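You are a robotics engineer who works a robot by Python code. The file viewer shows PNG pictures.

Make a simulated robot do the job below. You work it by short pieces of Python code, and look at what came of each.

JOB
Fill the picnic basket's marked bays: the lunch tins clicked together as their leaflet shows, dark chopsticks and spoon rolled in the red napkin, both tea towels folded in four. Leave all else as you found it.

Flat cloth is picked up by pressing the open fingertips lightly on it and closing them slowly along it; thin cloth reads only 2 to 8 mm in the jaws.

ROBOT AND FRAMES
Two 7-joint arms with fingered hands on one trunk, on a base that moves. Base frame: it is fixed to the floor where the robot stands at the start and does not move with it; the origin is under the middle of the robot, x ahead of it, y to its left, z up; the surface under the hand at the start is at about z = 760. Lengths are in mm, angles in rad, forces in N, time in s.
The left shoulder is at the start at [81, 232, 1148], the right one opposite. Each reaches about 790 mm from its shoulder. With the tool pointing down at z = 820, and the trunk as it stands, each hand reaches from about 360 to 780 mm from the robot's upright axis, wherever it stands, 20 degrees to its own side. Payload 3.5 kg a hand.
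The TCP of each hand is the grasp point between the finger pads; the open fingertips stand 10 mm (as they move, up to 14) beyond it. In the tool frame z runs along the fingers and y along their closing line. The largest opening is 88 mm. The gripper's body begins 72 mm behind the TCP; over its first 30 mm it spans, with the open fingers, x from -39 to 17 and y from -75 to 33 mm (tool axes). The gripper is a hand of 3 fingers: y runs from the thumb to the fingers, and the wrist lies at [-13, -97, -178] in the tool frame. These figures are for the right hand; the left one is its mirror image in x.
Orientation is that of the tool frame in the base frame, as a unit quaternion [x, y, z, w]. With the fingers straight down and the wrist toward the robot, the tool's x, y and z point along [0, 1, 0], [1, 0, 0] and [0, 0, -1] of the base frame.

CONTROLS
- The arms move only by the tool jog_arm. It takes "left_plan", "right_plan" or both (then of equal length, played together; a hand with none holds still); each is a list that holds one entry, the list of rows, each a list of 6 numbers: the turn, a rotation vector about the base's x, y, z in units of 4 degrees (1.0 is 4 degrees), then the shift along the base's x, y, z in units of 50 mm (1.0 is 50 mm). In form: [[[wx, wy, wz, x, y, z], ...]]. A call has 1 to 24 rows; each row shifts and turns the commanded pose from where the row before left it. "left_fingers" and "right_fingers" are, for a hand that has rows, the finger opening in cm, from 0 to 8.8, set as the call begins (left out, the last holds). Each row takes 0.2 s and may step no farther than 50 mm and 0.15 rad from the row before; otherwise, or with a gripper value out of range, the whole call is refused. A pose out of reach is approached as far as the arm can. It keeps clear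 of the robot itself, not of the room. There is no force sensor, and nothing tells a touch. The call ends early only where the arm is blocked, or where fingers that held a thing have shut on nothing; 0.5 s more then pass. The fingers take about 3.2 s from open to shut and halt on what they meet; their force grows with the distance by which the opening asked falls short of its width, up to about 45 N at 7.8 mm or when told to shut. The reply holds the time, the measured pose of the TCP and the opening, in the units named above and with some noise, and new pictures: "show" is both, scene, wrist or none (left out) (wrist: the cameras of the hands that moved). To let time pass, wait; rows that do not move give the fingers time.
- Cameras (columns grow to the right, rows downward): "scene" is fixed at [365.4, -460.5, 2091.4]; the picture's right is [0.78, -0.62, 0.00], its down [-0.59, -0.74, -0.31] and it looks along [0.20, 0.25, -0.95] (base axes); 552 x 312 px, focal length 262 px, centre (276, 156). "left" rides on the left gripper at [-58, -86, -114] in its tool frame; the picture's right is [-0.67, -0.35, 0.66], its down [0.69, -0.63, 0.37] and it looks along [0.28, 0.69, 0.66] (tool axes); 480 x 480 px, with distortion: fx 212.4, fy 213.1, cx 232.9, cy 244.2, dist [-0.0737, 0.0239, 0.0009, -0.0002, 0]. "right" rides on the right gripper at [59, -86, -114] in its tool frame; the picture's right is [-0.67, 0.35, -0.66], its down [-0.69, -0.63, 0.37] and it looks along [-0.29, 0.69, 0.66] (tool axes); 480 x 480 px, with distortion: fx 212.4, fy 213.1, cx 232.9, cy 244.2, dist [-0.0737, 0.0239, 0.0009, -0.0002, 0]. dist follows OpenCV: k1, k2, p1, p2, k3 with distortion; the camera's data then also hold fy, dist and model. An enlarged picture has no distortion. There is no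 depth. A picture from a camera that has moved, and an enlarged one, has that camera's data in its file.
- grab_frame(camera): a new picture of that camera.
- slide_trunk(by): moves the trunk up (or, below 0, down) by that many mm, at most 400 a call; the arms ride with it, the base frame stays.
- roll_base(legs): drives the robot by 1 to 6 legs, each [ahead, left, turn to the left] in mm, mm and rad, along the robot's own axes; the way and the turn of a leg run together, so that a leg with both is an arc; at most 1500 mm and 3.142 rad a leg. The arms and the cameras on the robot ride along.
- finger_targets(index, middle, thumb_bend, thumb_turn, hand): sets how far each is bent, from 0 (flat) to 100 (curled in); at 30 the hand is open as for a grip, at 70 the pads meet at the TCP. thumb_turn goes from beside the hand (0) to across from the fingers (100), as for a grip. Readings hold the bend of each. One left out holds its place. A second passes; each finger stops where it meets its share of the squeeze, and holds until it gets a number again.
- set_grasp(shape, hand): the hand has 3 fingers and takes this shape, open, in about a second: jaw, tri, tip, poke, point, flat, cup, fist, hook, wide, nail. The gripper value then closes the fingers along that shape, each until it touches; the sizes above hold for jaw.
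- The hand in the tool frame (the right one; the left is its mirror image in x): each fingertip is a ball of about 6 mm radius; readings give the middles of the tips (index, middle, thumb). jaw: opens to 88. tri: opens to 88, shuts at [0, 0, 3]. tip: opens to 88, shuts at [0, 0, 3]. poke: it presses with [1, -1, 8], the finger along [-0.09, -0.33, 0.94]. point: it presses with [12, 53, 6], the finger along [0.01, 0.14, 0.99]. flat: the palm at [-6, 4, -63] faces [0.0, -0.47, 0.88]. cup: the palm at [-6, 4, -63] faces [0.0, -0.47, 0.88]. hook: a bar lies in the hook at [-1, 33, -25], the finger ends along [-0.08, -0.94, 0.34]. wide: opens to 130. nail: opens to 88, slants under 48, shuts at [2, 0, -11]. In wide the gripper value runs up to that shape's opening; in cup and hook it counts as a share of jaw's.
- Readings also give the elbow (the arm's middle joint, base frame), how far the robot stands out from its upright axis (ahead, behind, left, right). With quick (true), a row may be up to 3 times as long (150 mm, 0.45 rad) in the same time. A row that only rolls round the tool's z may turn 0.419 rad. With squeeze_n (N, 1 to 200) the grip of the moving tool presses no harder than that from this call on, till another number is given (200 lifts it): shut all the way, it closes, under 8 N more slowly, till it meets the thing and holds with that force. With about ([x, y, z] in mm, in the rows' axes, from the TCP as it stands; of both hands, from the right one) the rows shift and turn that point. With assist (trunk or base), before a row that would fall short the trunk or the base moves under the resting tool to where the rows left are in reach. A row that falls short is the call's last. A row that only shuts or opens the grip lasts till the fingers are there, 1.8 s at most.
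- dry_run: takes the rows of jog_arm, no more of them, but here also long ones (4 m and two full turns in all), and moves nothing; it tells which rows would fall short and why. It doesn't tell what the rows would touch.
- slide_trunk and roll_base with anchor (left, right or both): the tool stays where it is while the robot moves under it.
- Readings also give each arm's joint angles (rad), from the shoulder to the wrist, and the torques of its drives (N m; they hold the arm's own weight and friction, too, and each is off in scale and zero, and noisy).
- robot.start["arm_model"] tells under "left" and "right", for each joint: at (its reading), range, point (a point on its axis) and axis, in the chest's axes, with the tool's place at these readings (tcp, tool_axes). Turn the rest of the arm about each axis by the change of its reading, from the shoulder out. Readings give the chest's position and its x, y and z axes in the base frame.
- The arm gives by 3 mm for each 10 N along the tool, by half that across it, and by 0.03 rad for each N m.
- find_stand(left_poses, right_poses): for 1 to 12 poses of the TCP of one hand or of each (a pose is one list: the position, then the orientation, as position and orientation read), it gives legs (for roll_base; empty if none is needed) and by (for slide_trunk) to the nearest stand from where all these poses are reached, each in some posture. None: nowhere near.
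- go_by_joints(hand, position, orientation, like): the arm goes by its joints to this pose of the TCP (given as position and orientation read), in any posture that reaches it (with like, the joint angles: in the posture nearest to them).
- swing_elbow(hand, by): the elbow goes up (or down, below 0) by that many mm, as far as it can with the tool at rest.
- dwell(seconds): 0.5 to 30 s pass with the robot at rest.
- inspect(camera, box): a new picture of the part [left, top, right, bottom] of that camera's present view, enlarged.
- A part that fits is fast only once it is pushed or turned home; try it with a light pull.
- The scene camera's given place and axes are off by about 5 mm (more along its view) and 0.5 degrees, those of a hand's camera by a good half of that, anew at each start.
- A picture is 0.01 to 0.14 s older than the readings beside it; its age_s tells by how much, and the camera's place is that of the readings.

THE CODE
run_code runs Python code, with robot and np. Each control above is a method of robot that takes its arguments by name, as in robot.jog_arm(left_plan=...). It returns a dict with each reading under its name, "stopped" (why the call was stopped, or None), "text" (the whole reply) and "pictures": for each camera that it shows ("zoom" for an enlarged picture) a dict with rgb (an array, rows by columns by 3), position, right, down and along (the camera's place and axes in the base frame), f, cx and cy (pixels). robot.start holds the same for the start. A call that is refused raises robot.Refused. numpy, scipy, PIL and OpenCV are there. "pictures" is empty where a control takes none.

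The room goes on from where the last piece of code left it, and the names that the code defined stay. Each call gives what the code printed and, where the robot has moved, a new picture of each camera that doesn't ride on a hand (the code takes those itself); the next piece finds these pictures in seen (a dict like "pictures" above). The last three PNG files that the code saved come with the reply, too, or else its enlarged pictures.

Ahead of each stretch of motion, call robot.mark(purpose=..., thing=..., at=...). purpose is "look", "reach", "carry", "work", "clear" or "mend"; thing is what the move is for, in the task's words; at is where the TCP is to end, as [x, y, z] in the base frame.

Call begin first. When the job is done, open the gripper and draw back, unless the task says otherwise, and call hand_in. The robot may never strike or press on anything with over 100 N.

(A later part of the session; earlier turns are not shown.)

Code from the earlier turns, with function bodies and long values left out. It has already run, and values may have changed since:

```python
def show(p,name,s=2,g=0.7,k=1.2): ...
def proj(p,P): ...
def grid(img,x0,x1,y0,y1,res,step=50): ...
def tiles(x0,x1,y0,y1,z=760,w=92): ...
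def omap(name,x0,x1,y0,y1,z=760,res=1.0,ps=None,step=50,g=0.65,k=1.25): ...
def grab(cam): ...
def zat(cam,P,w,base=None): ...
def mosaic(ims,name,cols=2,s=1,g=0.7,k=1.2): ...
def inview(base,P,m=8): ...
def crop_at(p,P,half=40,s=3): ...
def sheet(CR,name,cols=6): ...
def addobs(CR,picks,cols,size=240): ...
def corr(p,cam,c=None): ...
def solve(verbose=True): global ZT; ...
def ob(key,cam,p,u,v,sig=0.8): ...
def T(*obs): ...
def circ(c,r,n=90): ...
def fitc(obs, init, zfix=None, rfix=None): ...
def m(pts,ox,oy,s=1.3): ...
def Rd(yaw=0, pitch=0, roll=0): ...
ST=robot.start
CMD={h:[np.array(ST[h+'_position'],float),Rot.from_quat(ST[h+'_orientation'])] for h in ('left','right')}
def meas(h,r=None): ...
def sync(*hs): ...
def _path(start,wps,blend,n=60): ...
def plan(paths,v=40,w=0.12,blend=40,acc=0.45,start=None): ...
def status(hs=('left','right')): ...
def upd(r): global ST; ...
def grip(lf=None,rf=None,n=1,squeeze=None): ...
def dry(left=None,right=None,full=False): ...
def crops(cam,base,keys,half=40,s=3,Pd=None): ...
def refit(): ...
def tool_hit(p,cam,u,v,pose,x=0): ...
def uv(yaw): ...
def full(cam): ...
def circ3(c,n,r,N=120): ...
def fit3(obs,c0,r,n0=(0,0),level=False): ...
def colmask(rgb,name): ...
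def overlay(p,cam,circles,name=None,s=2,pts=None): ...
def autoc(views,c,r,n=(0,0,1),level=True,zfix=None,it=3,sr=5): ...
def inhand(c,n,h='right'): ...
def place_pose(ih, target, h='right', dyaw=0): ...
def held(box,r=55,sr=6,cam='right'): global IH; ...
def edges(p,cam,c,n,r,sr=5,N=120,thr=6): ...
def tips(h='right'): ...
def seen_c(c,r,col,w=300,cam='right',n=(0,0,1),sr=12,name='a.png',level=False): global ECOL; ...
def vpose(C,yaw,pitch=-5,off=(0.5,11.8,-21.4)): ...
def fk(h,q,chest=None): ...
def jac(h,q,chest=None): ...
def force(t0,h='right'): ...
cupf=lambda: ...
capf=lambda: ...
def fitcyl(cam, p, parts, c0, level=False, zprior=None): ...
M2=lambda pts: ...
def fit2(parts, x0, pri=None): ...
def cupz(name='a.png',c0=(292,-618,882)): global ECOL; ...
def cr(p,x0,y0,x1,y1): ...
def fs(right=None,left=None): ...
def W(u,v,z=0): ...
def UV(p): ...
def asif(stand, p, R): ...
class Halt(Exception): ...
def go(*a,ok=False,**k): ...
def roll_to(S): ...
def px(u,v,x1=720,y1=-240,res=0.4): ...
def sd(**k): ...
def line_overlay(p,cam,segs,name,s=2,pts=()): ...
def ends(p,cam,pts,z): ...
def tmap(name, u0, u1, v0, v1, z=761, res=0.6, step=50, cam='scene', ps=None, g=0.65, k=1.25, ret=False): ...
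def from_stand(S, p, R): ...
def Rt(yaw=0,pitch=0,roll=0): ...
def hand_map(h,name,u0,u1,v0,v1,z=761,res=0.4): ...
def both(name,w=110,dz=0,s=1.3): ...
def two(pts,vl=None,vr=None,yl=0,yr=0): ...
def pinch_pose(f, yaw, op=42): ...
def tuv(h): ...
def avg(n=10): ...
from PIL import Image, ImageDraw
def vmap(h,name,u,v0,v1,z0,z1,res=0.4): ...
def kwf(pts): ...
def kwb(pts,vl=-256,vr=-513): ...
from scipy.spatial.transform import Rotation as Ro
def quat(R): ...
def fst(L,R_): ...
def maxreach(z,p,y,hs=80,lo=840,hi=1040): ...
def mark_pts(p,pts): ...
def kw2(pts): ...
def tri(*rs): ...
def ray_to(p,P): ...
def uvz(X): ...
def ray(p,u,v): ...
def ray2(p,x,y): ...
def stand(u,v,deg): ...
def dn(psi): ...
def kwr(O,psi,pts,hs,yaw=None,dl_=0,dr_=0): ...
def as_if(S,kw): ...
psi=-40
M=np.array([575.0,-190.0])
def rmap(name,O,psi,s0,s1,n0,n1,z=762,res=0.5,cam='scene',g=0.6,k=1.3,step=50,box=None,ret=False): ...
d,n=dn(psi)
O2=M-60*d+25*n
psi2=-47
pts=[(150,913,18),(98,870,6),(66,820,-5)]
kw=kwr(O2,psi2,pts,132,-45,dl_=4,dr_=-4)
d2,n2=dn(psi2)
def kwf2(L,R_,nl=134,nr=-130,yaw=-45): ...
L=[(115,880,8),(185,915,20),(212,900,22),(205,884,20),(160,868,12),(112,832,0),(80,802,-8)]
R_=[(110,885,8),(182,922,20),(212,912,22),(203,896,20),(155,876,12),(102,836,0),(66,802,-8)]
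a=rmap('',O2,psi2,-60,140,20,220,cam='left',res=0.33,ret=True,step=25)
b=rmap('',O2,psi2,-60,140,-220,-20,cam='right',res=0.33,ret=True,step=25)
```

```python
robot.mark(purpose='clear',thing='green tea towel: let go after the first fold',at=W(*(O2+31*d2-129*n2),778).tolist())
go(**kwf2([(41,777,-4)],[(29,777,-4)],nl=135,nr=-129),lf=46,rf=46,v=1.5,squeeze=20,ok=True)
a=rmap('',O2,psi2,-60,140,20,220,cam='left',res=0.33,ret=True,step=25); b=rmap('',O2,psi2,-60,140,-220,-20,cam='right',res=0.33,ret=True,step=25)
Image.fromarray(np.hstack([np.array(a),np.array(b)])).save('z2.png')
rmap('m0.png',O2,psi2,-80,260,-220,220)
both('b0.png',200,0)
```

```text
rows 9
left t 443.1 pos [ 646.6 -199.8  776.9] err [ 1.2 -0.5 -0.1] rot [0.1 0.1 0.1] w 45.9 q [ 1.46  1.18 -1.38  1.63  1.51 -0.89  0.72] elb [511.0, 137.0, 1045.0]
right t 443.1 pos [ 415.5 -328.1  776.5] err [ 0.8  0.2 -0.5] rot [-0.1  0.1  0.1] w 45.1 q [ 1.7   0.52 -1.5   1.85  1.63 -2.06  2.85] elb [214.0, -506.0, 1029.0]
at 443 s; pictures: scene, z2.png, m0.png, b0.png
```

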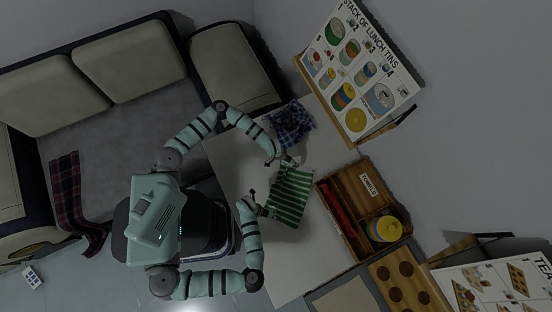

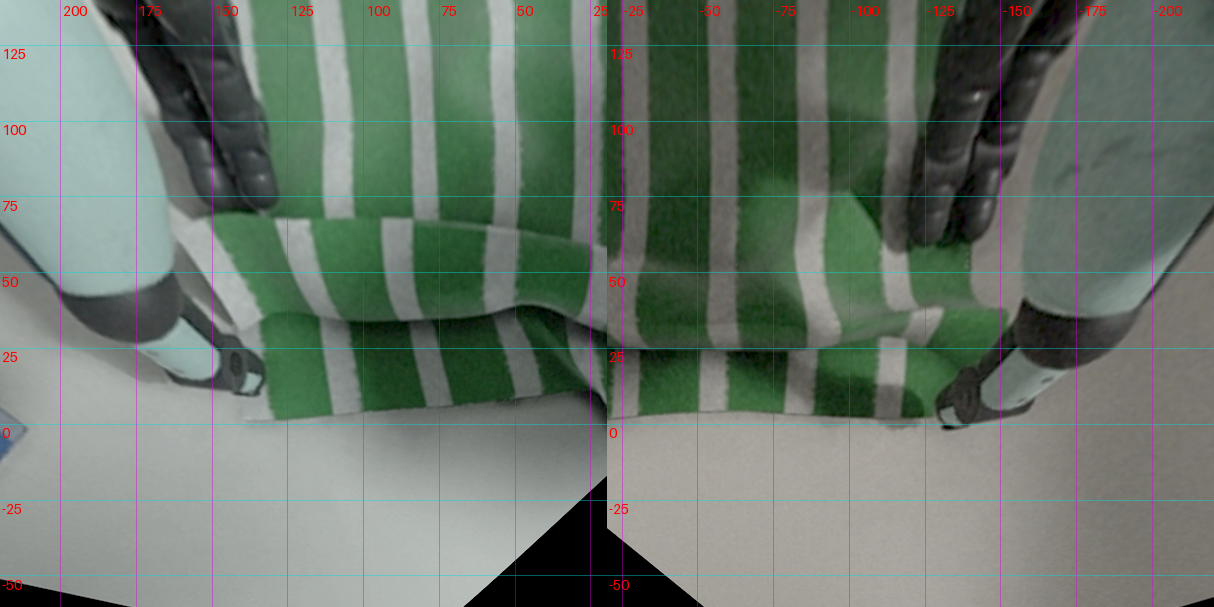

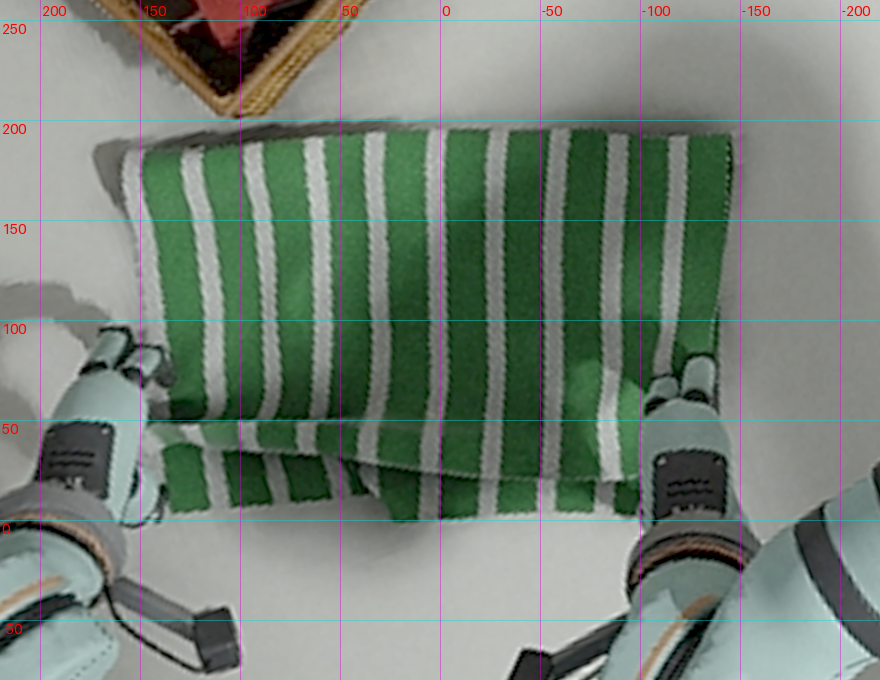

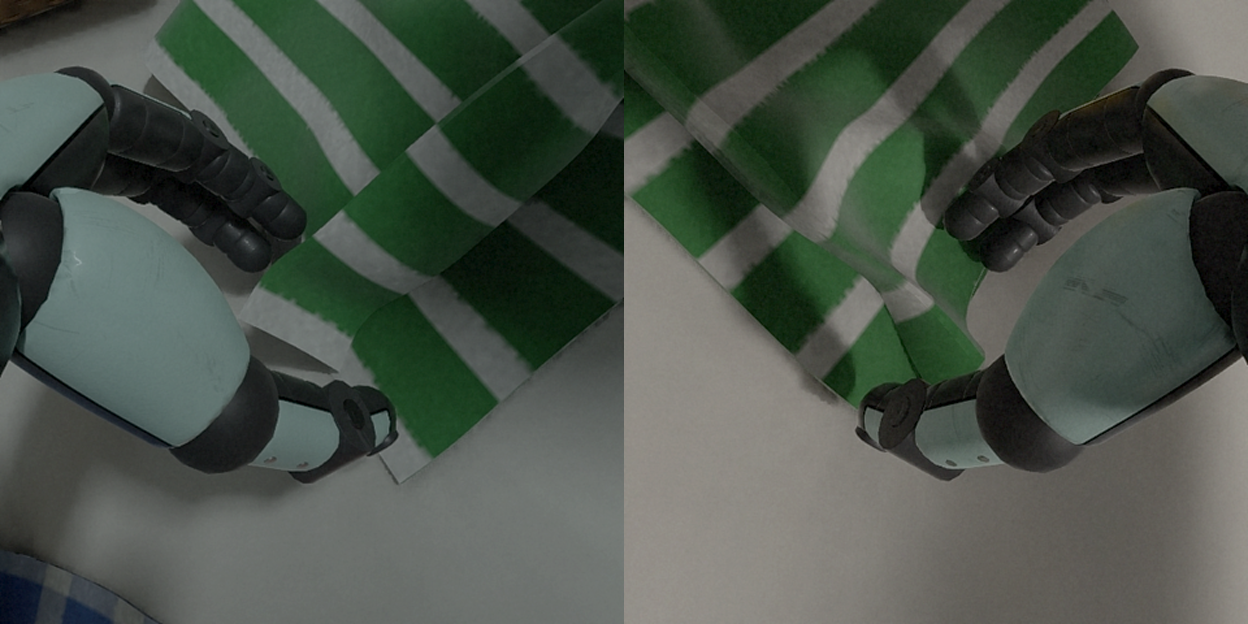

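```python
def tip_pose(h,P,yaw,pitch,which=2):
    R=Rt(yaw,pitch); Rm_=R.as_matrix() if hasattr(R,'as_matrix') else np.array(R)
    t=np.array(ST[h+'_fingertips'],float)
    t=t[which] if isinstance(which,int) else t[list(which)].mean(0)
    return (np.array(P)-Rm_@t,R)
def P2(s,t,z): return W(*(O2+s*d2+t*n2),z)
robot.mark(purpose='work',thing='green tea towel: smooth the hem out at both corners',at=P2(30,-135,775).tolist())
kw=dict(left=[tip_pose('left',P2(14,136,800),-45,4),tip_pose('left',P2(36,138,803),-45,10)],right=[tip_pose('right',P2(4,-130,796),-40,2),tip_pose('right',P2(18,-134,800),-25,10)])
print(sd(**kw))
go(**kw,v=8,ok=True)
a=rmap('',O2,psi2,-60,140,20,220,cam='left',res=0.33,ret=True,step=25,z=766); b=rmap('',O2,psi2,-60,140,-220,-20,cam='right',res=0.33,ret=True,step=25,z=766)
Image.fromarray(np.hstack([np.array(a),np.array(b)])).save('z2.png')
a=zat('left',P2(35,130,770),130); b=zat('right',P2(25,-130,770),130); mosaic([a,b],'z.png',cols=2,s=1.4,g=0.55,k=1.3)
```

```text
every row is in reach
rows 8
left t 445.2 pos [ 663.  -218.5  811.8] err [ 0.8 -1.   0.4] rot [-0.1  0.1  0. ] w 45.9 q [ 1.39  1.24 -1.28  1.7   1.23 -0.69  0.82] elb [505.0, 158.0, 1042.0]
right t 445.2 pos [ 429.3 -339.2  806.7] err [ 0.8 -0.2 -0.3] rot [-0.   0.2  0. ] w 45.1 q [ 1.69  0.61 -1.52  2.02  1.28 -2.    2.59] elb [198.0, -527.0, 1035.0]
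at 445 s; pictures: scene, z2.png, z.png
```

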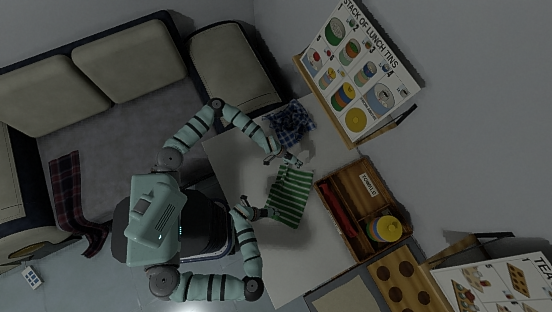

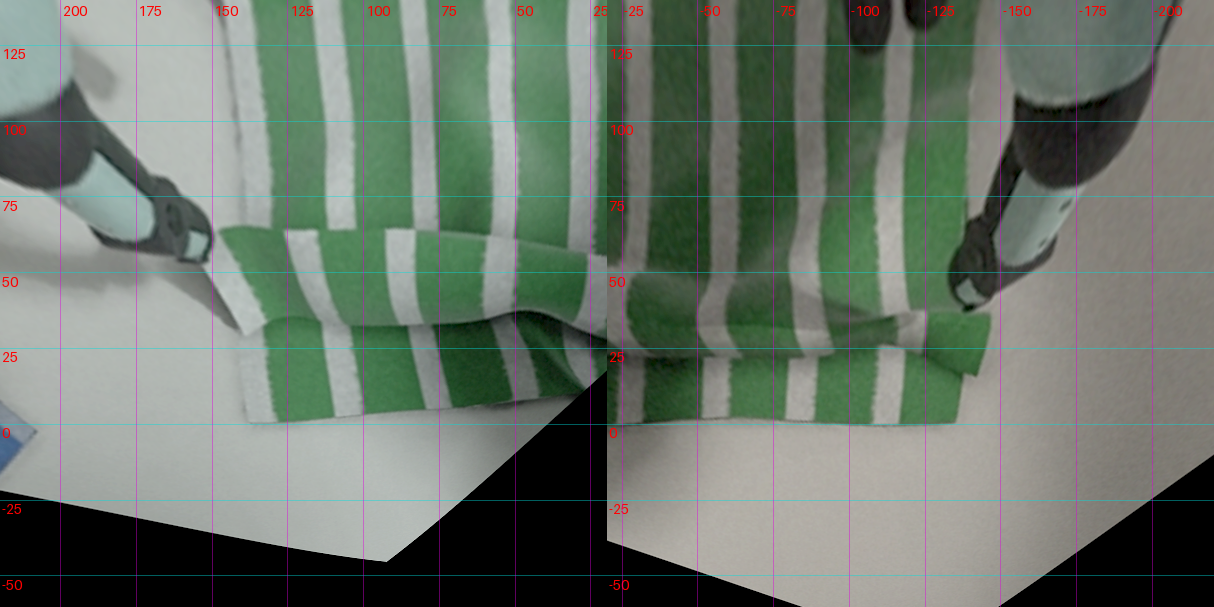

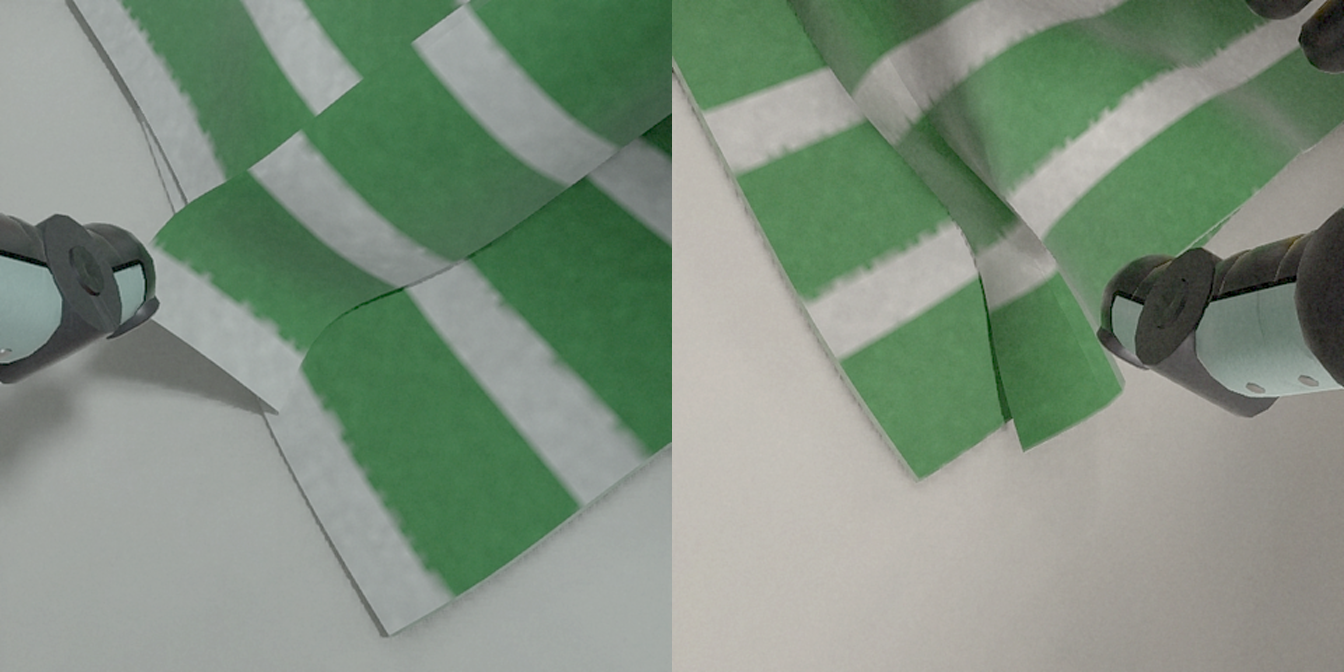

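```python
L=[tip_pose('left',P2(43,132,797),-45,10),tip_pose('left',P2(43,132,768),-45,10)]
R_=[tip_pose('right',P2(25,-129,790),-25,10),tip_pose('right',P2(25,-129,768),-25,10)]
go(left=L,right=R_,v=[8,6],ok=True)
print(tuv('left'),tuv('right'))
a=zat('left',P2(35,130,770),130); b=zat('right',P2(25,-130,770),130)
kw=dict(left=[tip_pose('left',P2(10,137,768),-45,10)],right=[tip_pose('right',P2(10,-133,768),-25,10)])
go(**kw,v=4,ok=True)
c=zat('left',P2(25,130,770),130); e=zat('right',P2(15,-130,770),130); mosaic([a,b,c,e],'z.png',cols=2,s=1.2,g=0.55,k=1.3)
rmap('m0.png',O2,psi2,-80,260,-220,220)
```

```text
rows 7
left t 447.0 pos [ 661.6 -227.2  777.2] err [ 0.9 -0.6  0.8] rot [-0.1  0.1  0. ] w 45.8 q [ 1.33  1.17 -1.27  1.64  1.13 -0.65  0.84] elb [506.0, 146.0, 1019.0]
right t 447.0 pos [ 436.9 -342.5  776.1] err [ 0.5 -0.2  1.1] rot [ 0.1  0.3 -0. ] w 45.1 q [ 1.62  0.58 -1.54  1.95  1.18 -1.93  2.55] elb [197.0, -523.0, 1013.0]
[(710.7, -118.1, 778.9), (720.1, -108.2, 779.2), (671.9, -74.2, 768.8)] [(523.4, -258.3, 777.6), (517.6, -271.1, 777.3), (469.7, -239.6, 769.2)]
rows 9
left t 449.7 pos [ 647.9 -196.6  776.9] err [ 0.3 -0.7  0.5] rot [-0.2  0.1  0. ] w 45.8 q [ 1.27  1.26 -1.25  1.76  1.08 -0.64  0.89] elb [498.0, 177.0, 1025.0]
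right t 449.7 pos [ 425.4 -330.6  776.6] err [ 1.4 -0.1  1.5] rot [ 0.1  0.3 -0. ] w 46.5 q [ 1.62  0.56 -1.55  1.99  1.21 -2.    2.62] elb [200.0, -519.0, 1011.0]
at 450 s; pictures: scene, z.png, m0.png
```

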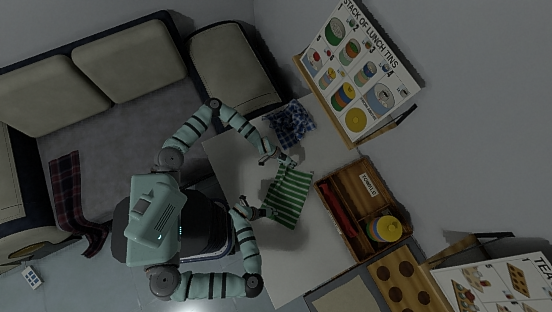

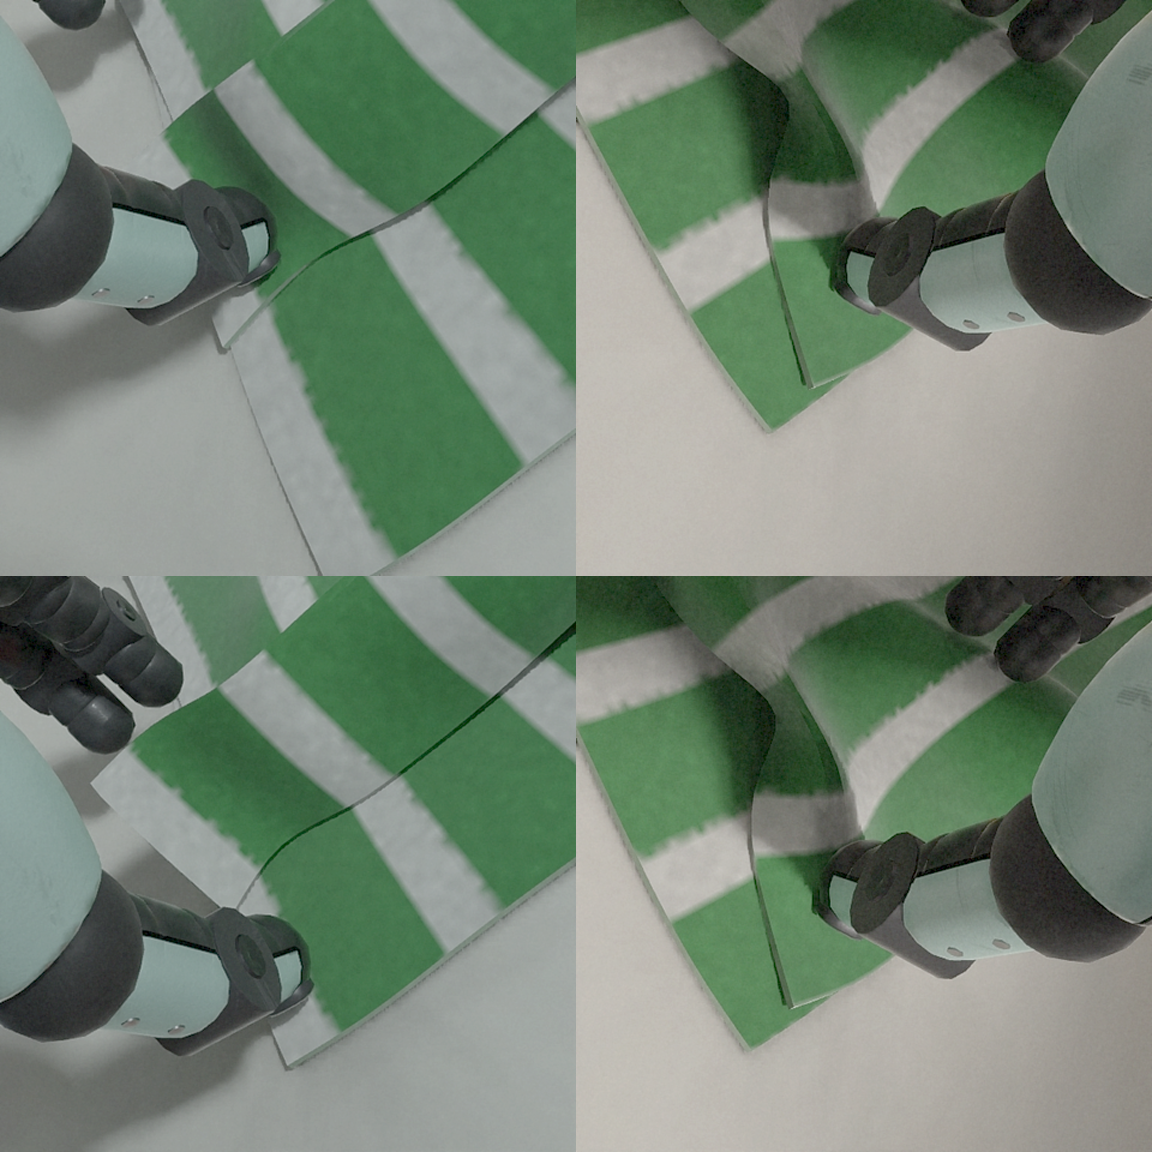

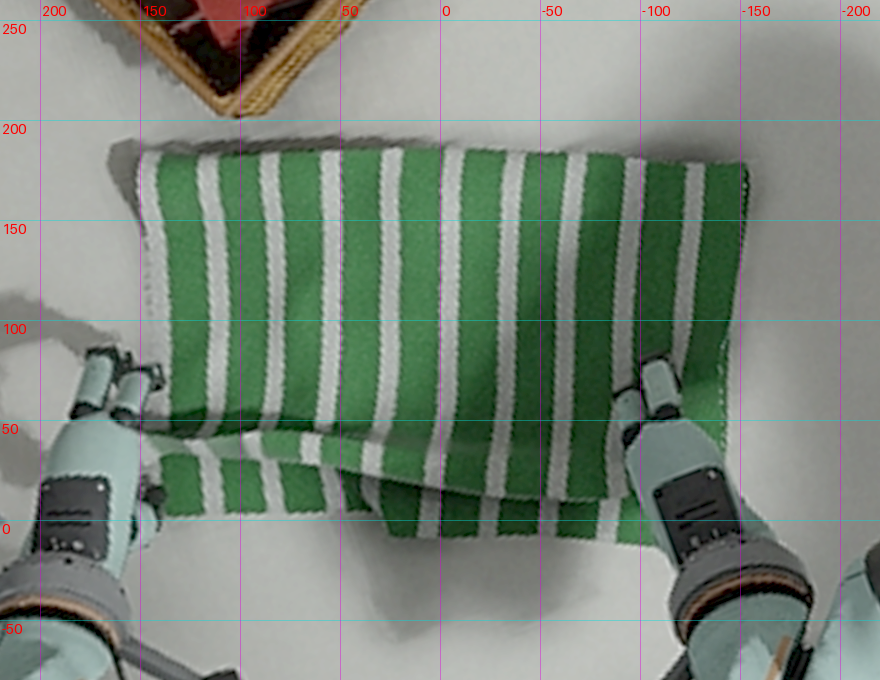

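```python
def Rmat(R): return R.as_matrix() if hasattr(R,'as_matrix') else np.array(R)
def camuv(h,P,R):
    c=np.array([-58,-86,-114.]) if h=='left' else np.array([59,-86,-114.])
    return np.array(P)+Rmat(R)@c
for ro in (8,-8):
    R=Rt(0,0,ro); print(ro,np.round(uvz(camuv('right',W(600,0,770),R))),np.round(uvz(camuv('left',W(600,0,770),R))))
SB=stand(105,-350,0)
pL=O2+38*d2+6*n2; pR=O2+165*d2+0*n2; print(pL,pR)
```

```text
8 [514.  43. 891.] [514. -73. 875.]
-8 [514.  74. 875.] [514. -42. 891.]
[ 575.41108355 -155.98108284] [ 657.63675307 -252.95499311]
at 450 s; pictures: none, as the robot has not moved
```

```python
YA=40
RL2=Rt(YA-9,2,-6); RR2=Rt(YA+9,2,6)
pL=O2+37*d2+6.5*n2; pR=O2+166*d2+0*n2
print(np.linalg.norm(camuv('left',W(*pL,770),RL2)-camuv('right',W(*pR,770),RR2)))
kwB=dict(left=[(W(*pL,850),RL2),(W(*pL,768),RL2),(W(*pL,930),RL2)],right=[(W(*pR,850),RR2),(W(*pR,768),RR2),(W(*pR,930),RR2)])
kwA=as_if(SB,kwB)
pre=dict(left=[(CMD['left'][0]+np.array([0,0,50]),CMD['left'][1])]+kwA['left'],right=[(CMD['right'][0]+np.array([0,0,50]),CMD['right'][1])]+kwA['right'])
print(sd(**pre)); print([uvz(p) for p,R in kwA['left']],[uvz(p) for p,R in kwA['right']])
```

```text
65.97118646668343
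every row is in reach
[array([522.6, -46.9, 850. ]), array([522.6, -46.9, 768. ]), array([522.6, -46.9, 930. ])] [array([ 566.6, -168.3,  850. ]), array([ 566.6, -168.3,  768. ]), array([ 566.6, -168.3,  930. ])]
at 450 s; pictures: scene
```

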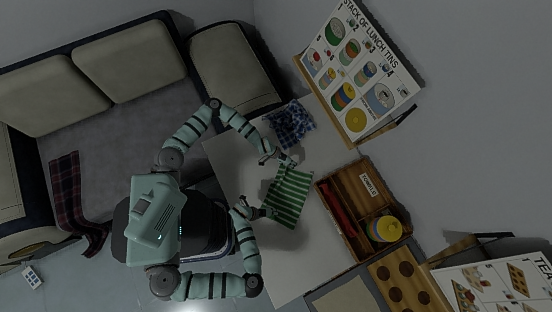

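```python
robot.mark(purpose='reach',thing='green tea towel, middle line, for the second fold',at=W(*pR,850).tolist())
go(left=[pre['left'][0],pre['left'][1]],right=[pre['right'][0],pre['right'][1]],lf=42,rf=42,v=[14,24],ok=True)
r=roll_to(SB)
print(tuv('left'),tuv('right'))
go(left=[(W(*pL,815),RL2)],right=[(W(*pR,815),RR2)],v=14,ok=True)
rmap('m0.png',O2,psi2,-80,260,-220,220)
a=rmap('',O2,psi2,-40,130,-90,110,cam='left',res=0.33,ret=True,step=25,z=766); b=rmap('',O2,psi2,60,230,-90,110,cam='right',res=0.33,ret=True,step=25,z=770)
Image.fromarray(np.hstack([np.array(a),np.array(b)])).save('z2.png')
def sn(h): return [tuple(np.round([ (np.array(t[:2])-O2)@d2,(np.array(t[:2])-O2)@n2,t[2]],1)) for t in tuv(h)]
print(sn('left'),sn('right'))
```

```text
STOPPED: stopped in row 4 (right hand): the held thing left the tool; the commanded pose is now the measured one
t: 450.8
left_position: [644.7, -194.9, 814.3]
left_orientation: [0.953, 0.29, 0.024, 0.084]
left_grip_width: 41.6
left_shape: jaw
left_bend: [51.0, 51.0, 51.0, 100.0]
left_fingertips: [[-5.0, 27.4, 3.0], [9.6, 26.7, 2.6], [0.7, -27.5, 2.1]]
left_joint angles: [1.337, 1.321, -1.241, 1.826, 1.18, -0.702, 0.881]
left_joint torques: [12.19, 4.8, 7.68, 0.93, -0.17, 0.41, -0.21]
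left_elbow: [496.0, 184.0, 1046.0]
right_position: [428.2, -328.7, 813.0]
right_orientation: [0.889, 0.451, 0.038, 0.077]
right_grip_width: 40.5
right_shape: jaw
right_bend: [51.0, 51.0, 54.0, 100.0]
right_fingertips: [[4.1
left t 450.8 pos [ 644.7 -194.9  814.3] err [0. 0. 0.] rot [0. 0. 0.] w 41.6 q [ 1.34  1.32 -1.24  1.83  1.18 -0.7   0.88] elb [496.0, 184.0, 1046.0]
right t 450.8 pos [ 428.2 -328.7  813. ] err [0. 0. 0.] rot [0. 0. 0.] w 40.5 q [ 1.69  0.58 -1.49  2.02  1.32 -2.05  2.62] elb [203.0, -521.0, 1033.9]
base [29.3, -371.6, -0.2] [ 100.9 -358.8] wanted [  35.018 -363.729   -0.195]
left t 453.4 pos [ 680.1 -265.2  814.4] err [0. 0. 0.] rot [0. 0. 0.] w 41.7 q [ 1.34  1.32 -1.24  1.83  1.18 -0.7   0.88] elb [410.0, 39.0, 1047.0]
right t 453.4 pos [ 523.  -465.5  812.9] err [0. 0. 0.] rot [0. 0. 0.] w 41.9 q [ 1.69  0.58 -1.5   2.02  1.32 -2.05  2.62] elb [378.0, -724.0, 1034.0]
[(741.5, -144.1, 816.2), (747.0, -130.5, 816.4), (694.7, -116.3, 807.6)] [(630.8, -353.2, 815.1), (629.0, -366.2, 814.7), (576.0, -353.4, 806.0)]
rows 12
left t 456.3 pos [ 534.8 -264.3  815.9] err [ 0.7 -0.6  0.9] rot [ 0.2 -0.1 -0.1] w 41.9 q [ 1.35  1.21 -1.23  2.39  1.42 -2.09  2.78] elb [429.0, 15.0, 1029.0]
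right t 456.3 pos [ 597.2 -376.6  815.4] err [0.7 0.1 0.4] rot [0.1 0.1 0. ] w 41.9 q [ 1.67  0.52 -1.36  1.5   1.44 -0.95  0.88] elb [382.0, -708.0, 1027.0]
[(np.float64(48.8), np.float64(32.5), np.float64(814.5)), (np.float64(34.4), np.float64(35.0), np.float64(813.4)), (np.float64(31.8), np.float64(-19.9), np.float64(812.7))] [(np.float64(159.1), np.float64(27.2), np.float64(814.3)), (np.float64(172.1), np.float64(27.9), np.float64(812.7)), (np.float64(169.6), np.float64(-27.3), np.float64(812.3))]
at 456 s; pictures: scene, m0.png, z2.png
```

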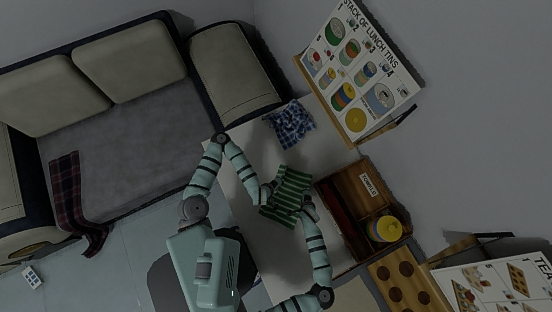

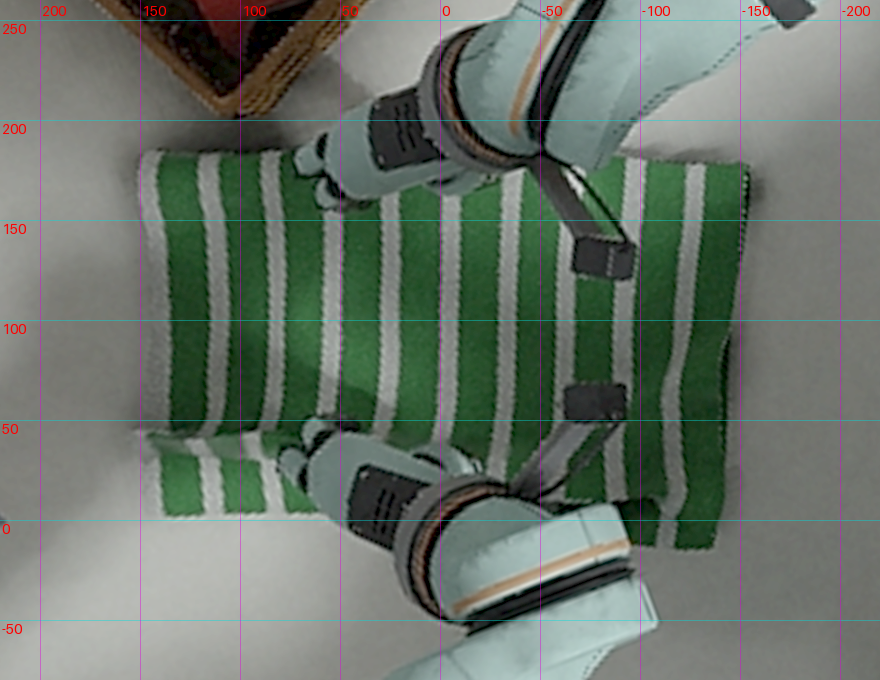

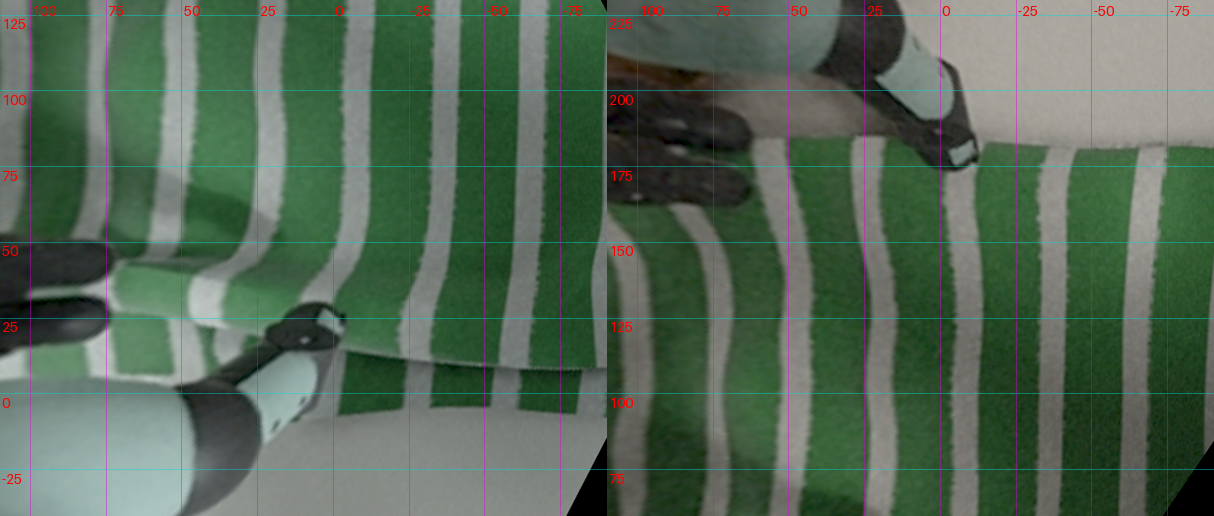

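```python
def goc(**kw):
    # go on to the last waypoint if a false 'held thing left' stop cuts the call short
    kw['ok']=True
    go(**kw)
    if ST['stopped'] and 'held thing left' in ST['stopped']:
        k2=dict(kw)
        for h in ('left','right'):
            if kw.get(h):
                cur=np.array(ST[h+'_position']); P=[np.array(p) for p,R in kw[h]]
                i=int(np.argmin([np.linalg.norm(p-cur) for p in P]))
                k2['_i']=max(k2.get('_i',0),min(i+1,len(P)-1))
        i=k2.pop('_i')
        for h in ('left','right'):
            if kw.get(h): k2[h]=kw[h][i:]
        if isinstance(kw.get('v'),list): k2['v']=kw['v'][i:]
        go(**k2)
    if ST['stopped']: raise Exception('stopped: '+ST['stopped'])
pL=O2+41*d2+1*n2; pR=O2+166*d2-2*n2
kw=dict(left=[(W(*pL,790),RL2),(W(*pL,767),RL2)],right=[(W(*pR,790),RR2),(W(*pR,767),RR2)])
print(sd(**kw))
go(**kw,v=[10,5],squeeze=20,ok=True)
def sn(h): return [[round(float(x),1) for x in ((np.array(t[:2])-O2)@d2,(np.array(t[:2])-O2)@n2,t[2])] for t in tuv(h)]
print(sn('left'),sn('right'))
both('b0.png',170,0)
```

```text
every row is in reach
rows 8
left t 458.4 pos [ 530.8 -270.3  771.5] err [-0.7 -0.3  4.5] rot [ 0.1 -0.1 -0.1] w 41.9 q [ 1.25  1.13 -1.28  2.33  1.25 -2.05  2.77] elb [428.0, 7.0, 996.0]
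right t 458.4 pos [ 594.4 -377.9  771.2] err [-0.4 -0.1  4.2] rot [-0.   0.1 -0.1] w 41.9 q [ 1.59  0.48 -1.38  1.44  1.35 -0.89  0.86] elb [378.0, -703.0, 998.0]
[[51.8, 25.9, 770.0], [37.4, 28.4, 768.9], [34.7, -26.5, 768.3]] [[158.7, 24.1, 770.0], [171.8, 24.8, 768.4], [168.2, -29.2, 769.0]]
at 458 s; pictures: scene, b0.png
```

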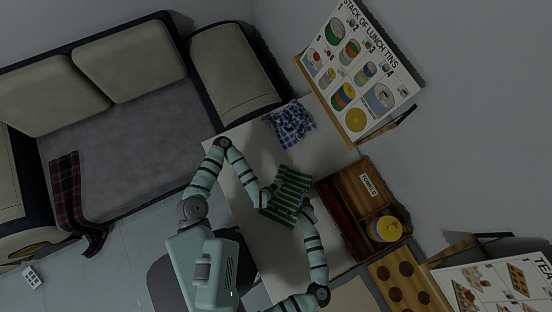

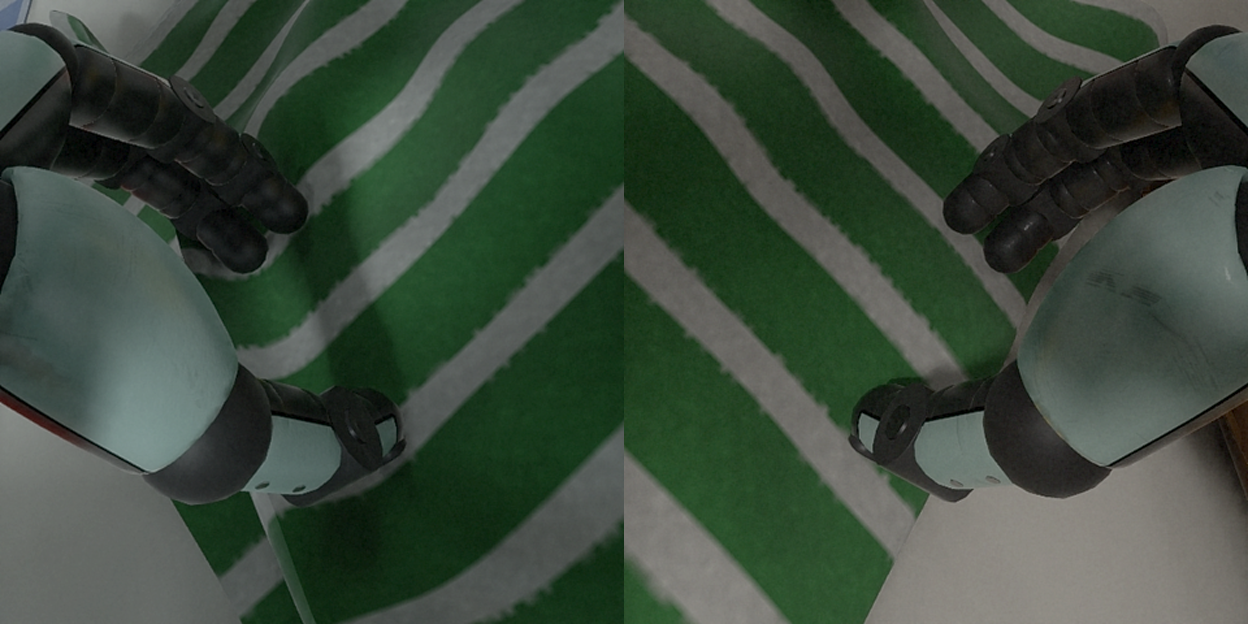

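```python
robot.mark(purpose='work',thing='green tea towel: pinch both layers on the middle line',at=W(*pR,769).tolist())
go(left=[(W(*pL,766.5),RL2)],right=[(W(*pR,766.5),RR2)],lf=18,rf=18,v=0.12,squeeze=20,ok=True)
print(sn('left'),sn('right'))
both('b0.png',170,0)
rmap('m0.png',O2,psi2,-80,260,-220,220)
```

```text
rows 5
left t 460.3 pos [ 532.  -270.4  770.2] err [ 0.5 -0.4  3.7] rot [ 0.1 -0.4 -0.2] w 12.5 q [ 1.26  1.13 -1.31  2.33  1.25 -2.05  2.79] elb [430.0, 6.0, 998.0]
right t 460.3 pos [ 595.  -377.1  770.2] err [0.2 0.7 3.7] rot [ 0.2 -0.1 -0.1] w 14.1 q [ 1.59  0.49 -1.38  1.45  1.33 -0.88  0.86] elb [378.1, -704.0, 997.0]
[[48.7, 9.7, 768.9], [34.8, 12.2, 768.9], [41.6, -5.3, 769.1]] [[159.2, 7.3, 769.0], [173.1, 11.3, 767.3], [164.0, -8.4, 769.7]]
at 461 s; pictures: scene, b0.png, m0.png
```

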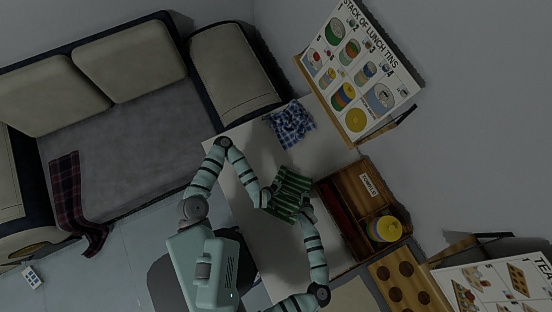

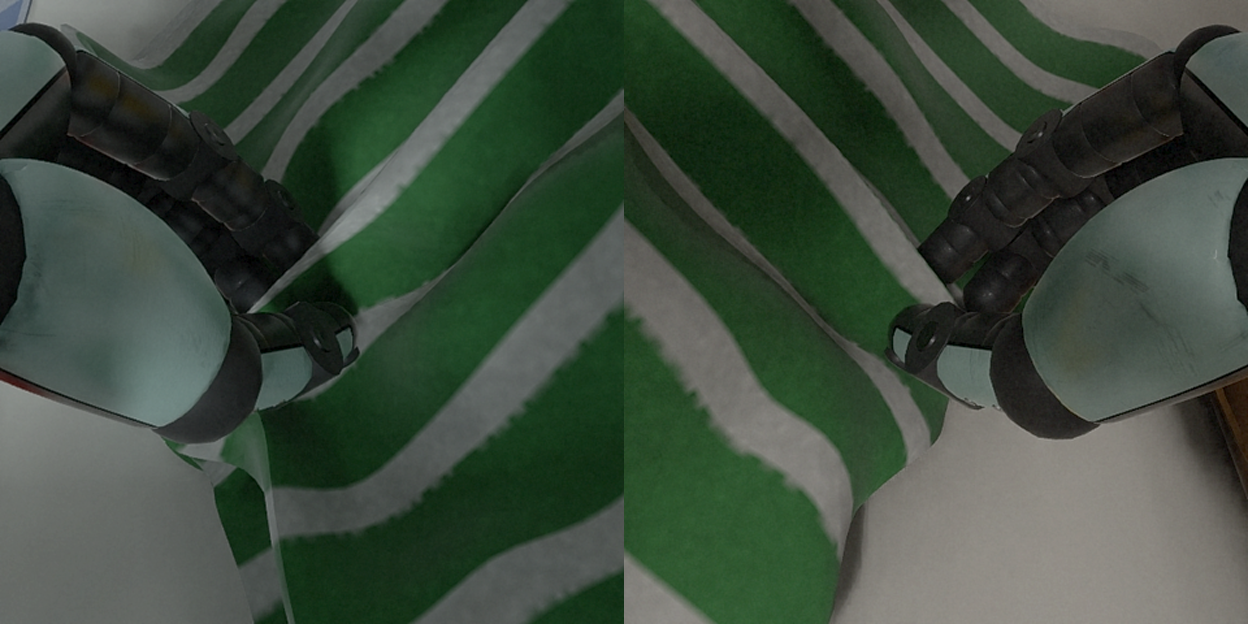

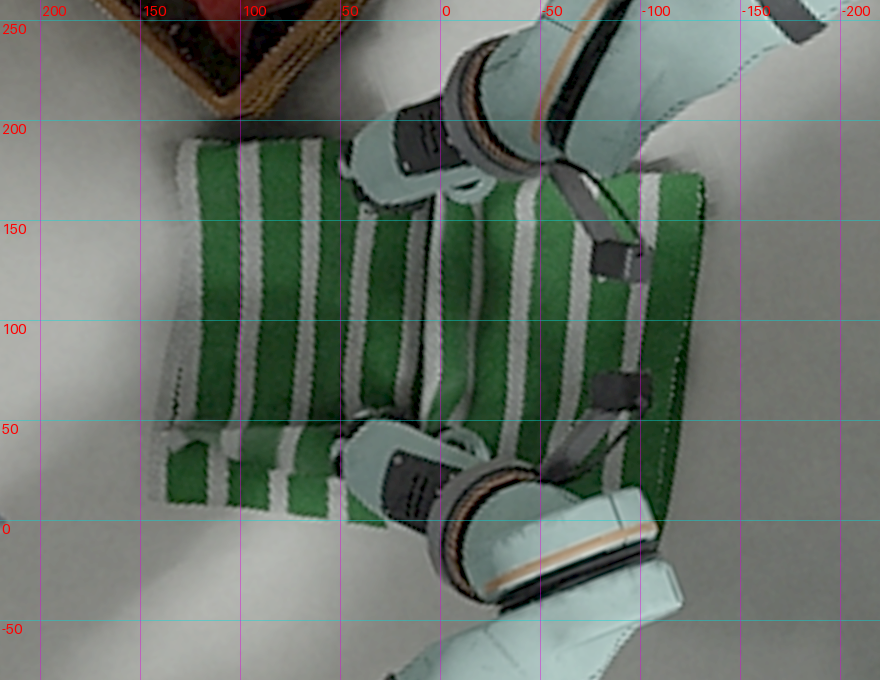

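```python
go(left=[(W(*pL,768),RL2)],right=[(W(*pR,768),RR2)],lf=0,rf=0,v=0.4,squeeze=18,ok=True)
robot.mark(purpose='work',thing='green tea towel: lift it by the middle line (second fold)',at=W(*pR,830).tolist())
go(left=[(W(*pL,830),RL2)],right=[(W(*pR,830),RR2)],v=9,ok=True)
print(sn('left'),sn('right'))
both('b0.png',330,-20)
rmap('m0.png',O2,psi2,-80,260,-220,220)
```

```text
rows 4
left t 462.3 pos [ 531.6 -270.4  770.3] err [ 0.1 -0.4  2.3] rot [ 0.2 -0.3 -0.2] w 7.1 q [ 1.27  1.13 -1.31  2.33  1.25 -2.05  2.79] elb [430.0, 6.0, 999.0]
right t 462.3 pos [ 595.  -377.   770.1] err [0.2 0.8 2.1] rot [ 0.3 -0.  -0.1] w 7.1 q [ 1.59  0.48 -1.38  1.45  1.34 -0.88  0.86] elb [379.0, -704.0, 997.0]
rows 8
left t 464.3 pos [ 531.6 -270.1  831.1] err [ 0.1 -0.1  1.1] rot [ 0.2 -0.1 -0.2] w 6.9 q [ 1.41  1.2  -1.24  2.41  1.49 -2.13  2.82] elb [433.0, 9.0, 1040.0]
right t 464.3 pos [ 594.9 -377.3  830.7] err [0.1 0.5 0.7] rot [ 0.1  0.1 -0.1] w 4.5 q [ 1.69  0.54 -1.34  1.52  1.46 -0.98  0.9 ] elb [382.0, -711.0, 1033.0]
[[45.9, 7.7, 829.9], [34.1, 9.5, 829.0], [41.2, -3.4, 829.7]] [[160.6, 4.5, 828.9], [174.7, 4.7, 827.6], [164.0, -6.9, 829.6]]
at 464 s; pictures: scene, b0.png, m0.png
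```

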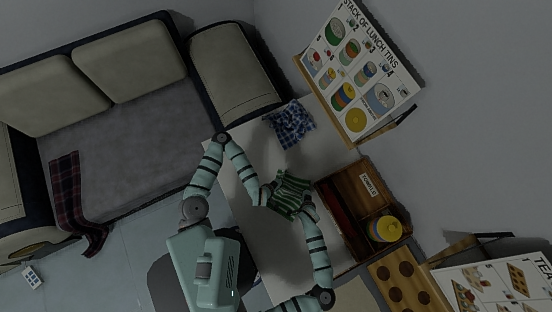

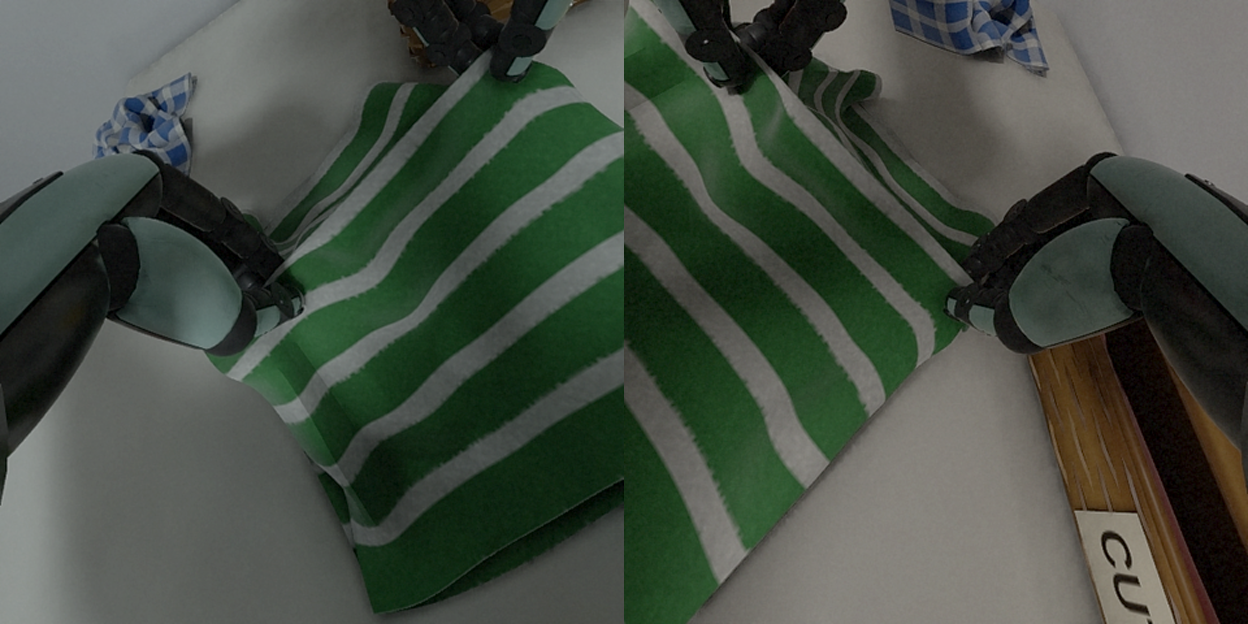

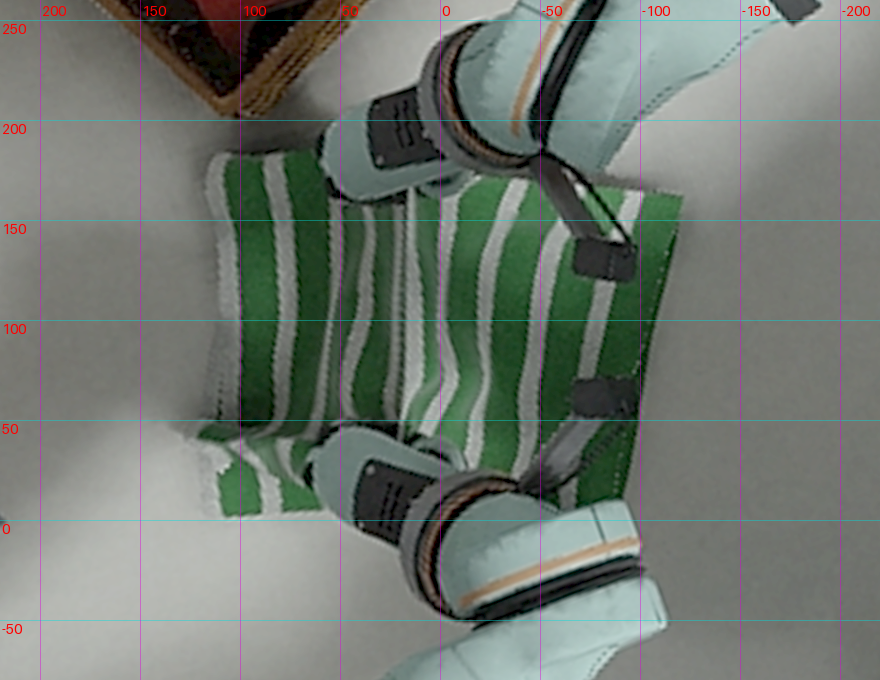

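```python
isrot=hasattr(Rt(0,0),'as_matrix')
def mkR(Mx): return Ro.from_matrix(Mx) if isrot else Mx
RL0=Rmat(Rt(-9,2,-6)); RR0=Rmat(Rt(9,2,6)); RI=Rmat(Rt(0,0)).T
HS2=62.5
def pair(pts,hs=None):
    hs=hs or HS2; L=[];R_=[]
    for u,v,z,ps,p in pts:
        d,n=dn(ps); G=Rmat(Rt(ps,p))@RI; c=np.array([u,v],float)
        L.append((W(*(c+hs*n),z),mkR(G@RL0))); R_.append((W(*(c-hs*n),z),mkR(G@RR0)))
    return dict(left=L,right=R_)
c0=(pL+pR)/2; print(c0,np.degrees(np.arctan2(*(pL-pR)[::-1]))-90,np.linalg.norm(pL-pR))
pts=[(c0[0]+8,c0[1]-5,900,39,3),(c0[0]+30,c0[1]-30,955,30,10),(690,-320,968,8,22),(715,-357,968,0,30)]
kw=pair(pts); print(sd(**kw))
robot.mark(purpose='carry',thing='green tea towel, folded in four, to the towels bay',at=W(872,-420,822).tolist())
go(**kw,v=[14,18,20,16],ok=True)
both('b0.png',400,-50)
show(zat('scene',W(715,-350,900),70),'z.png',s=1.6,g=0.6,k=1.3)
```

```text
[ 615.32817707 -208.31773964] 41.62516521943061 125.03599481749242
every row is in reach
rows 18
left t 469.0 pos [ 644.9 -428.2  968. ] err [ 0.7 -0.4  0. ] rot [ 0.1 -0.3  0.4] w 6.9 q [ 1.51  0.94 -1.04  2.06  0.86 -1.57  1.8 ] elb [470.0, -64.0, 1035.0]
right t 469.0 pos [ 620.3 -550.5  968.3] err [ 0.4 -0.1  0.3] rot [-0.   0.1 -0. ] w 4.5 q [ 1.7   0.99 -1.26  2.06  0.87 -1.48  1.93] elb [319.0, -823.0, 1083.0]
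at 470 s; pictures: scene, b0.png, z.png
```

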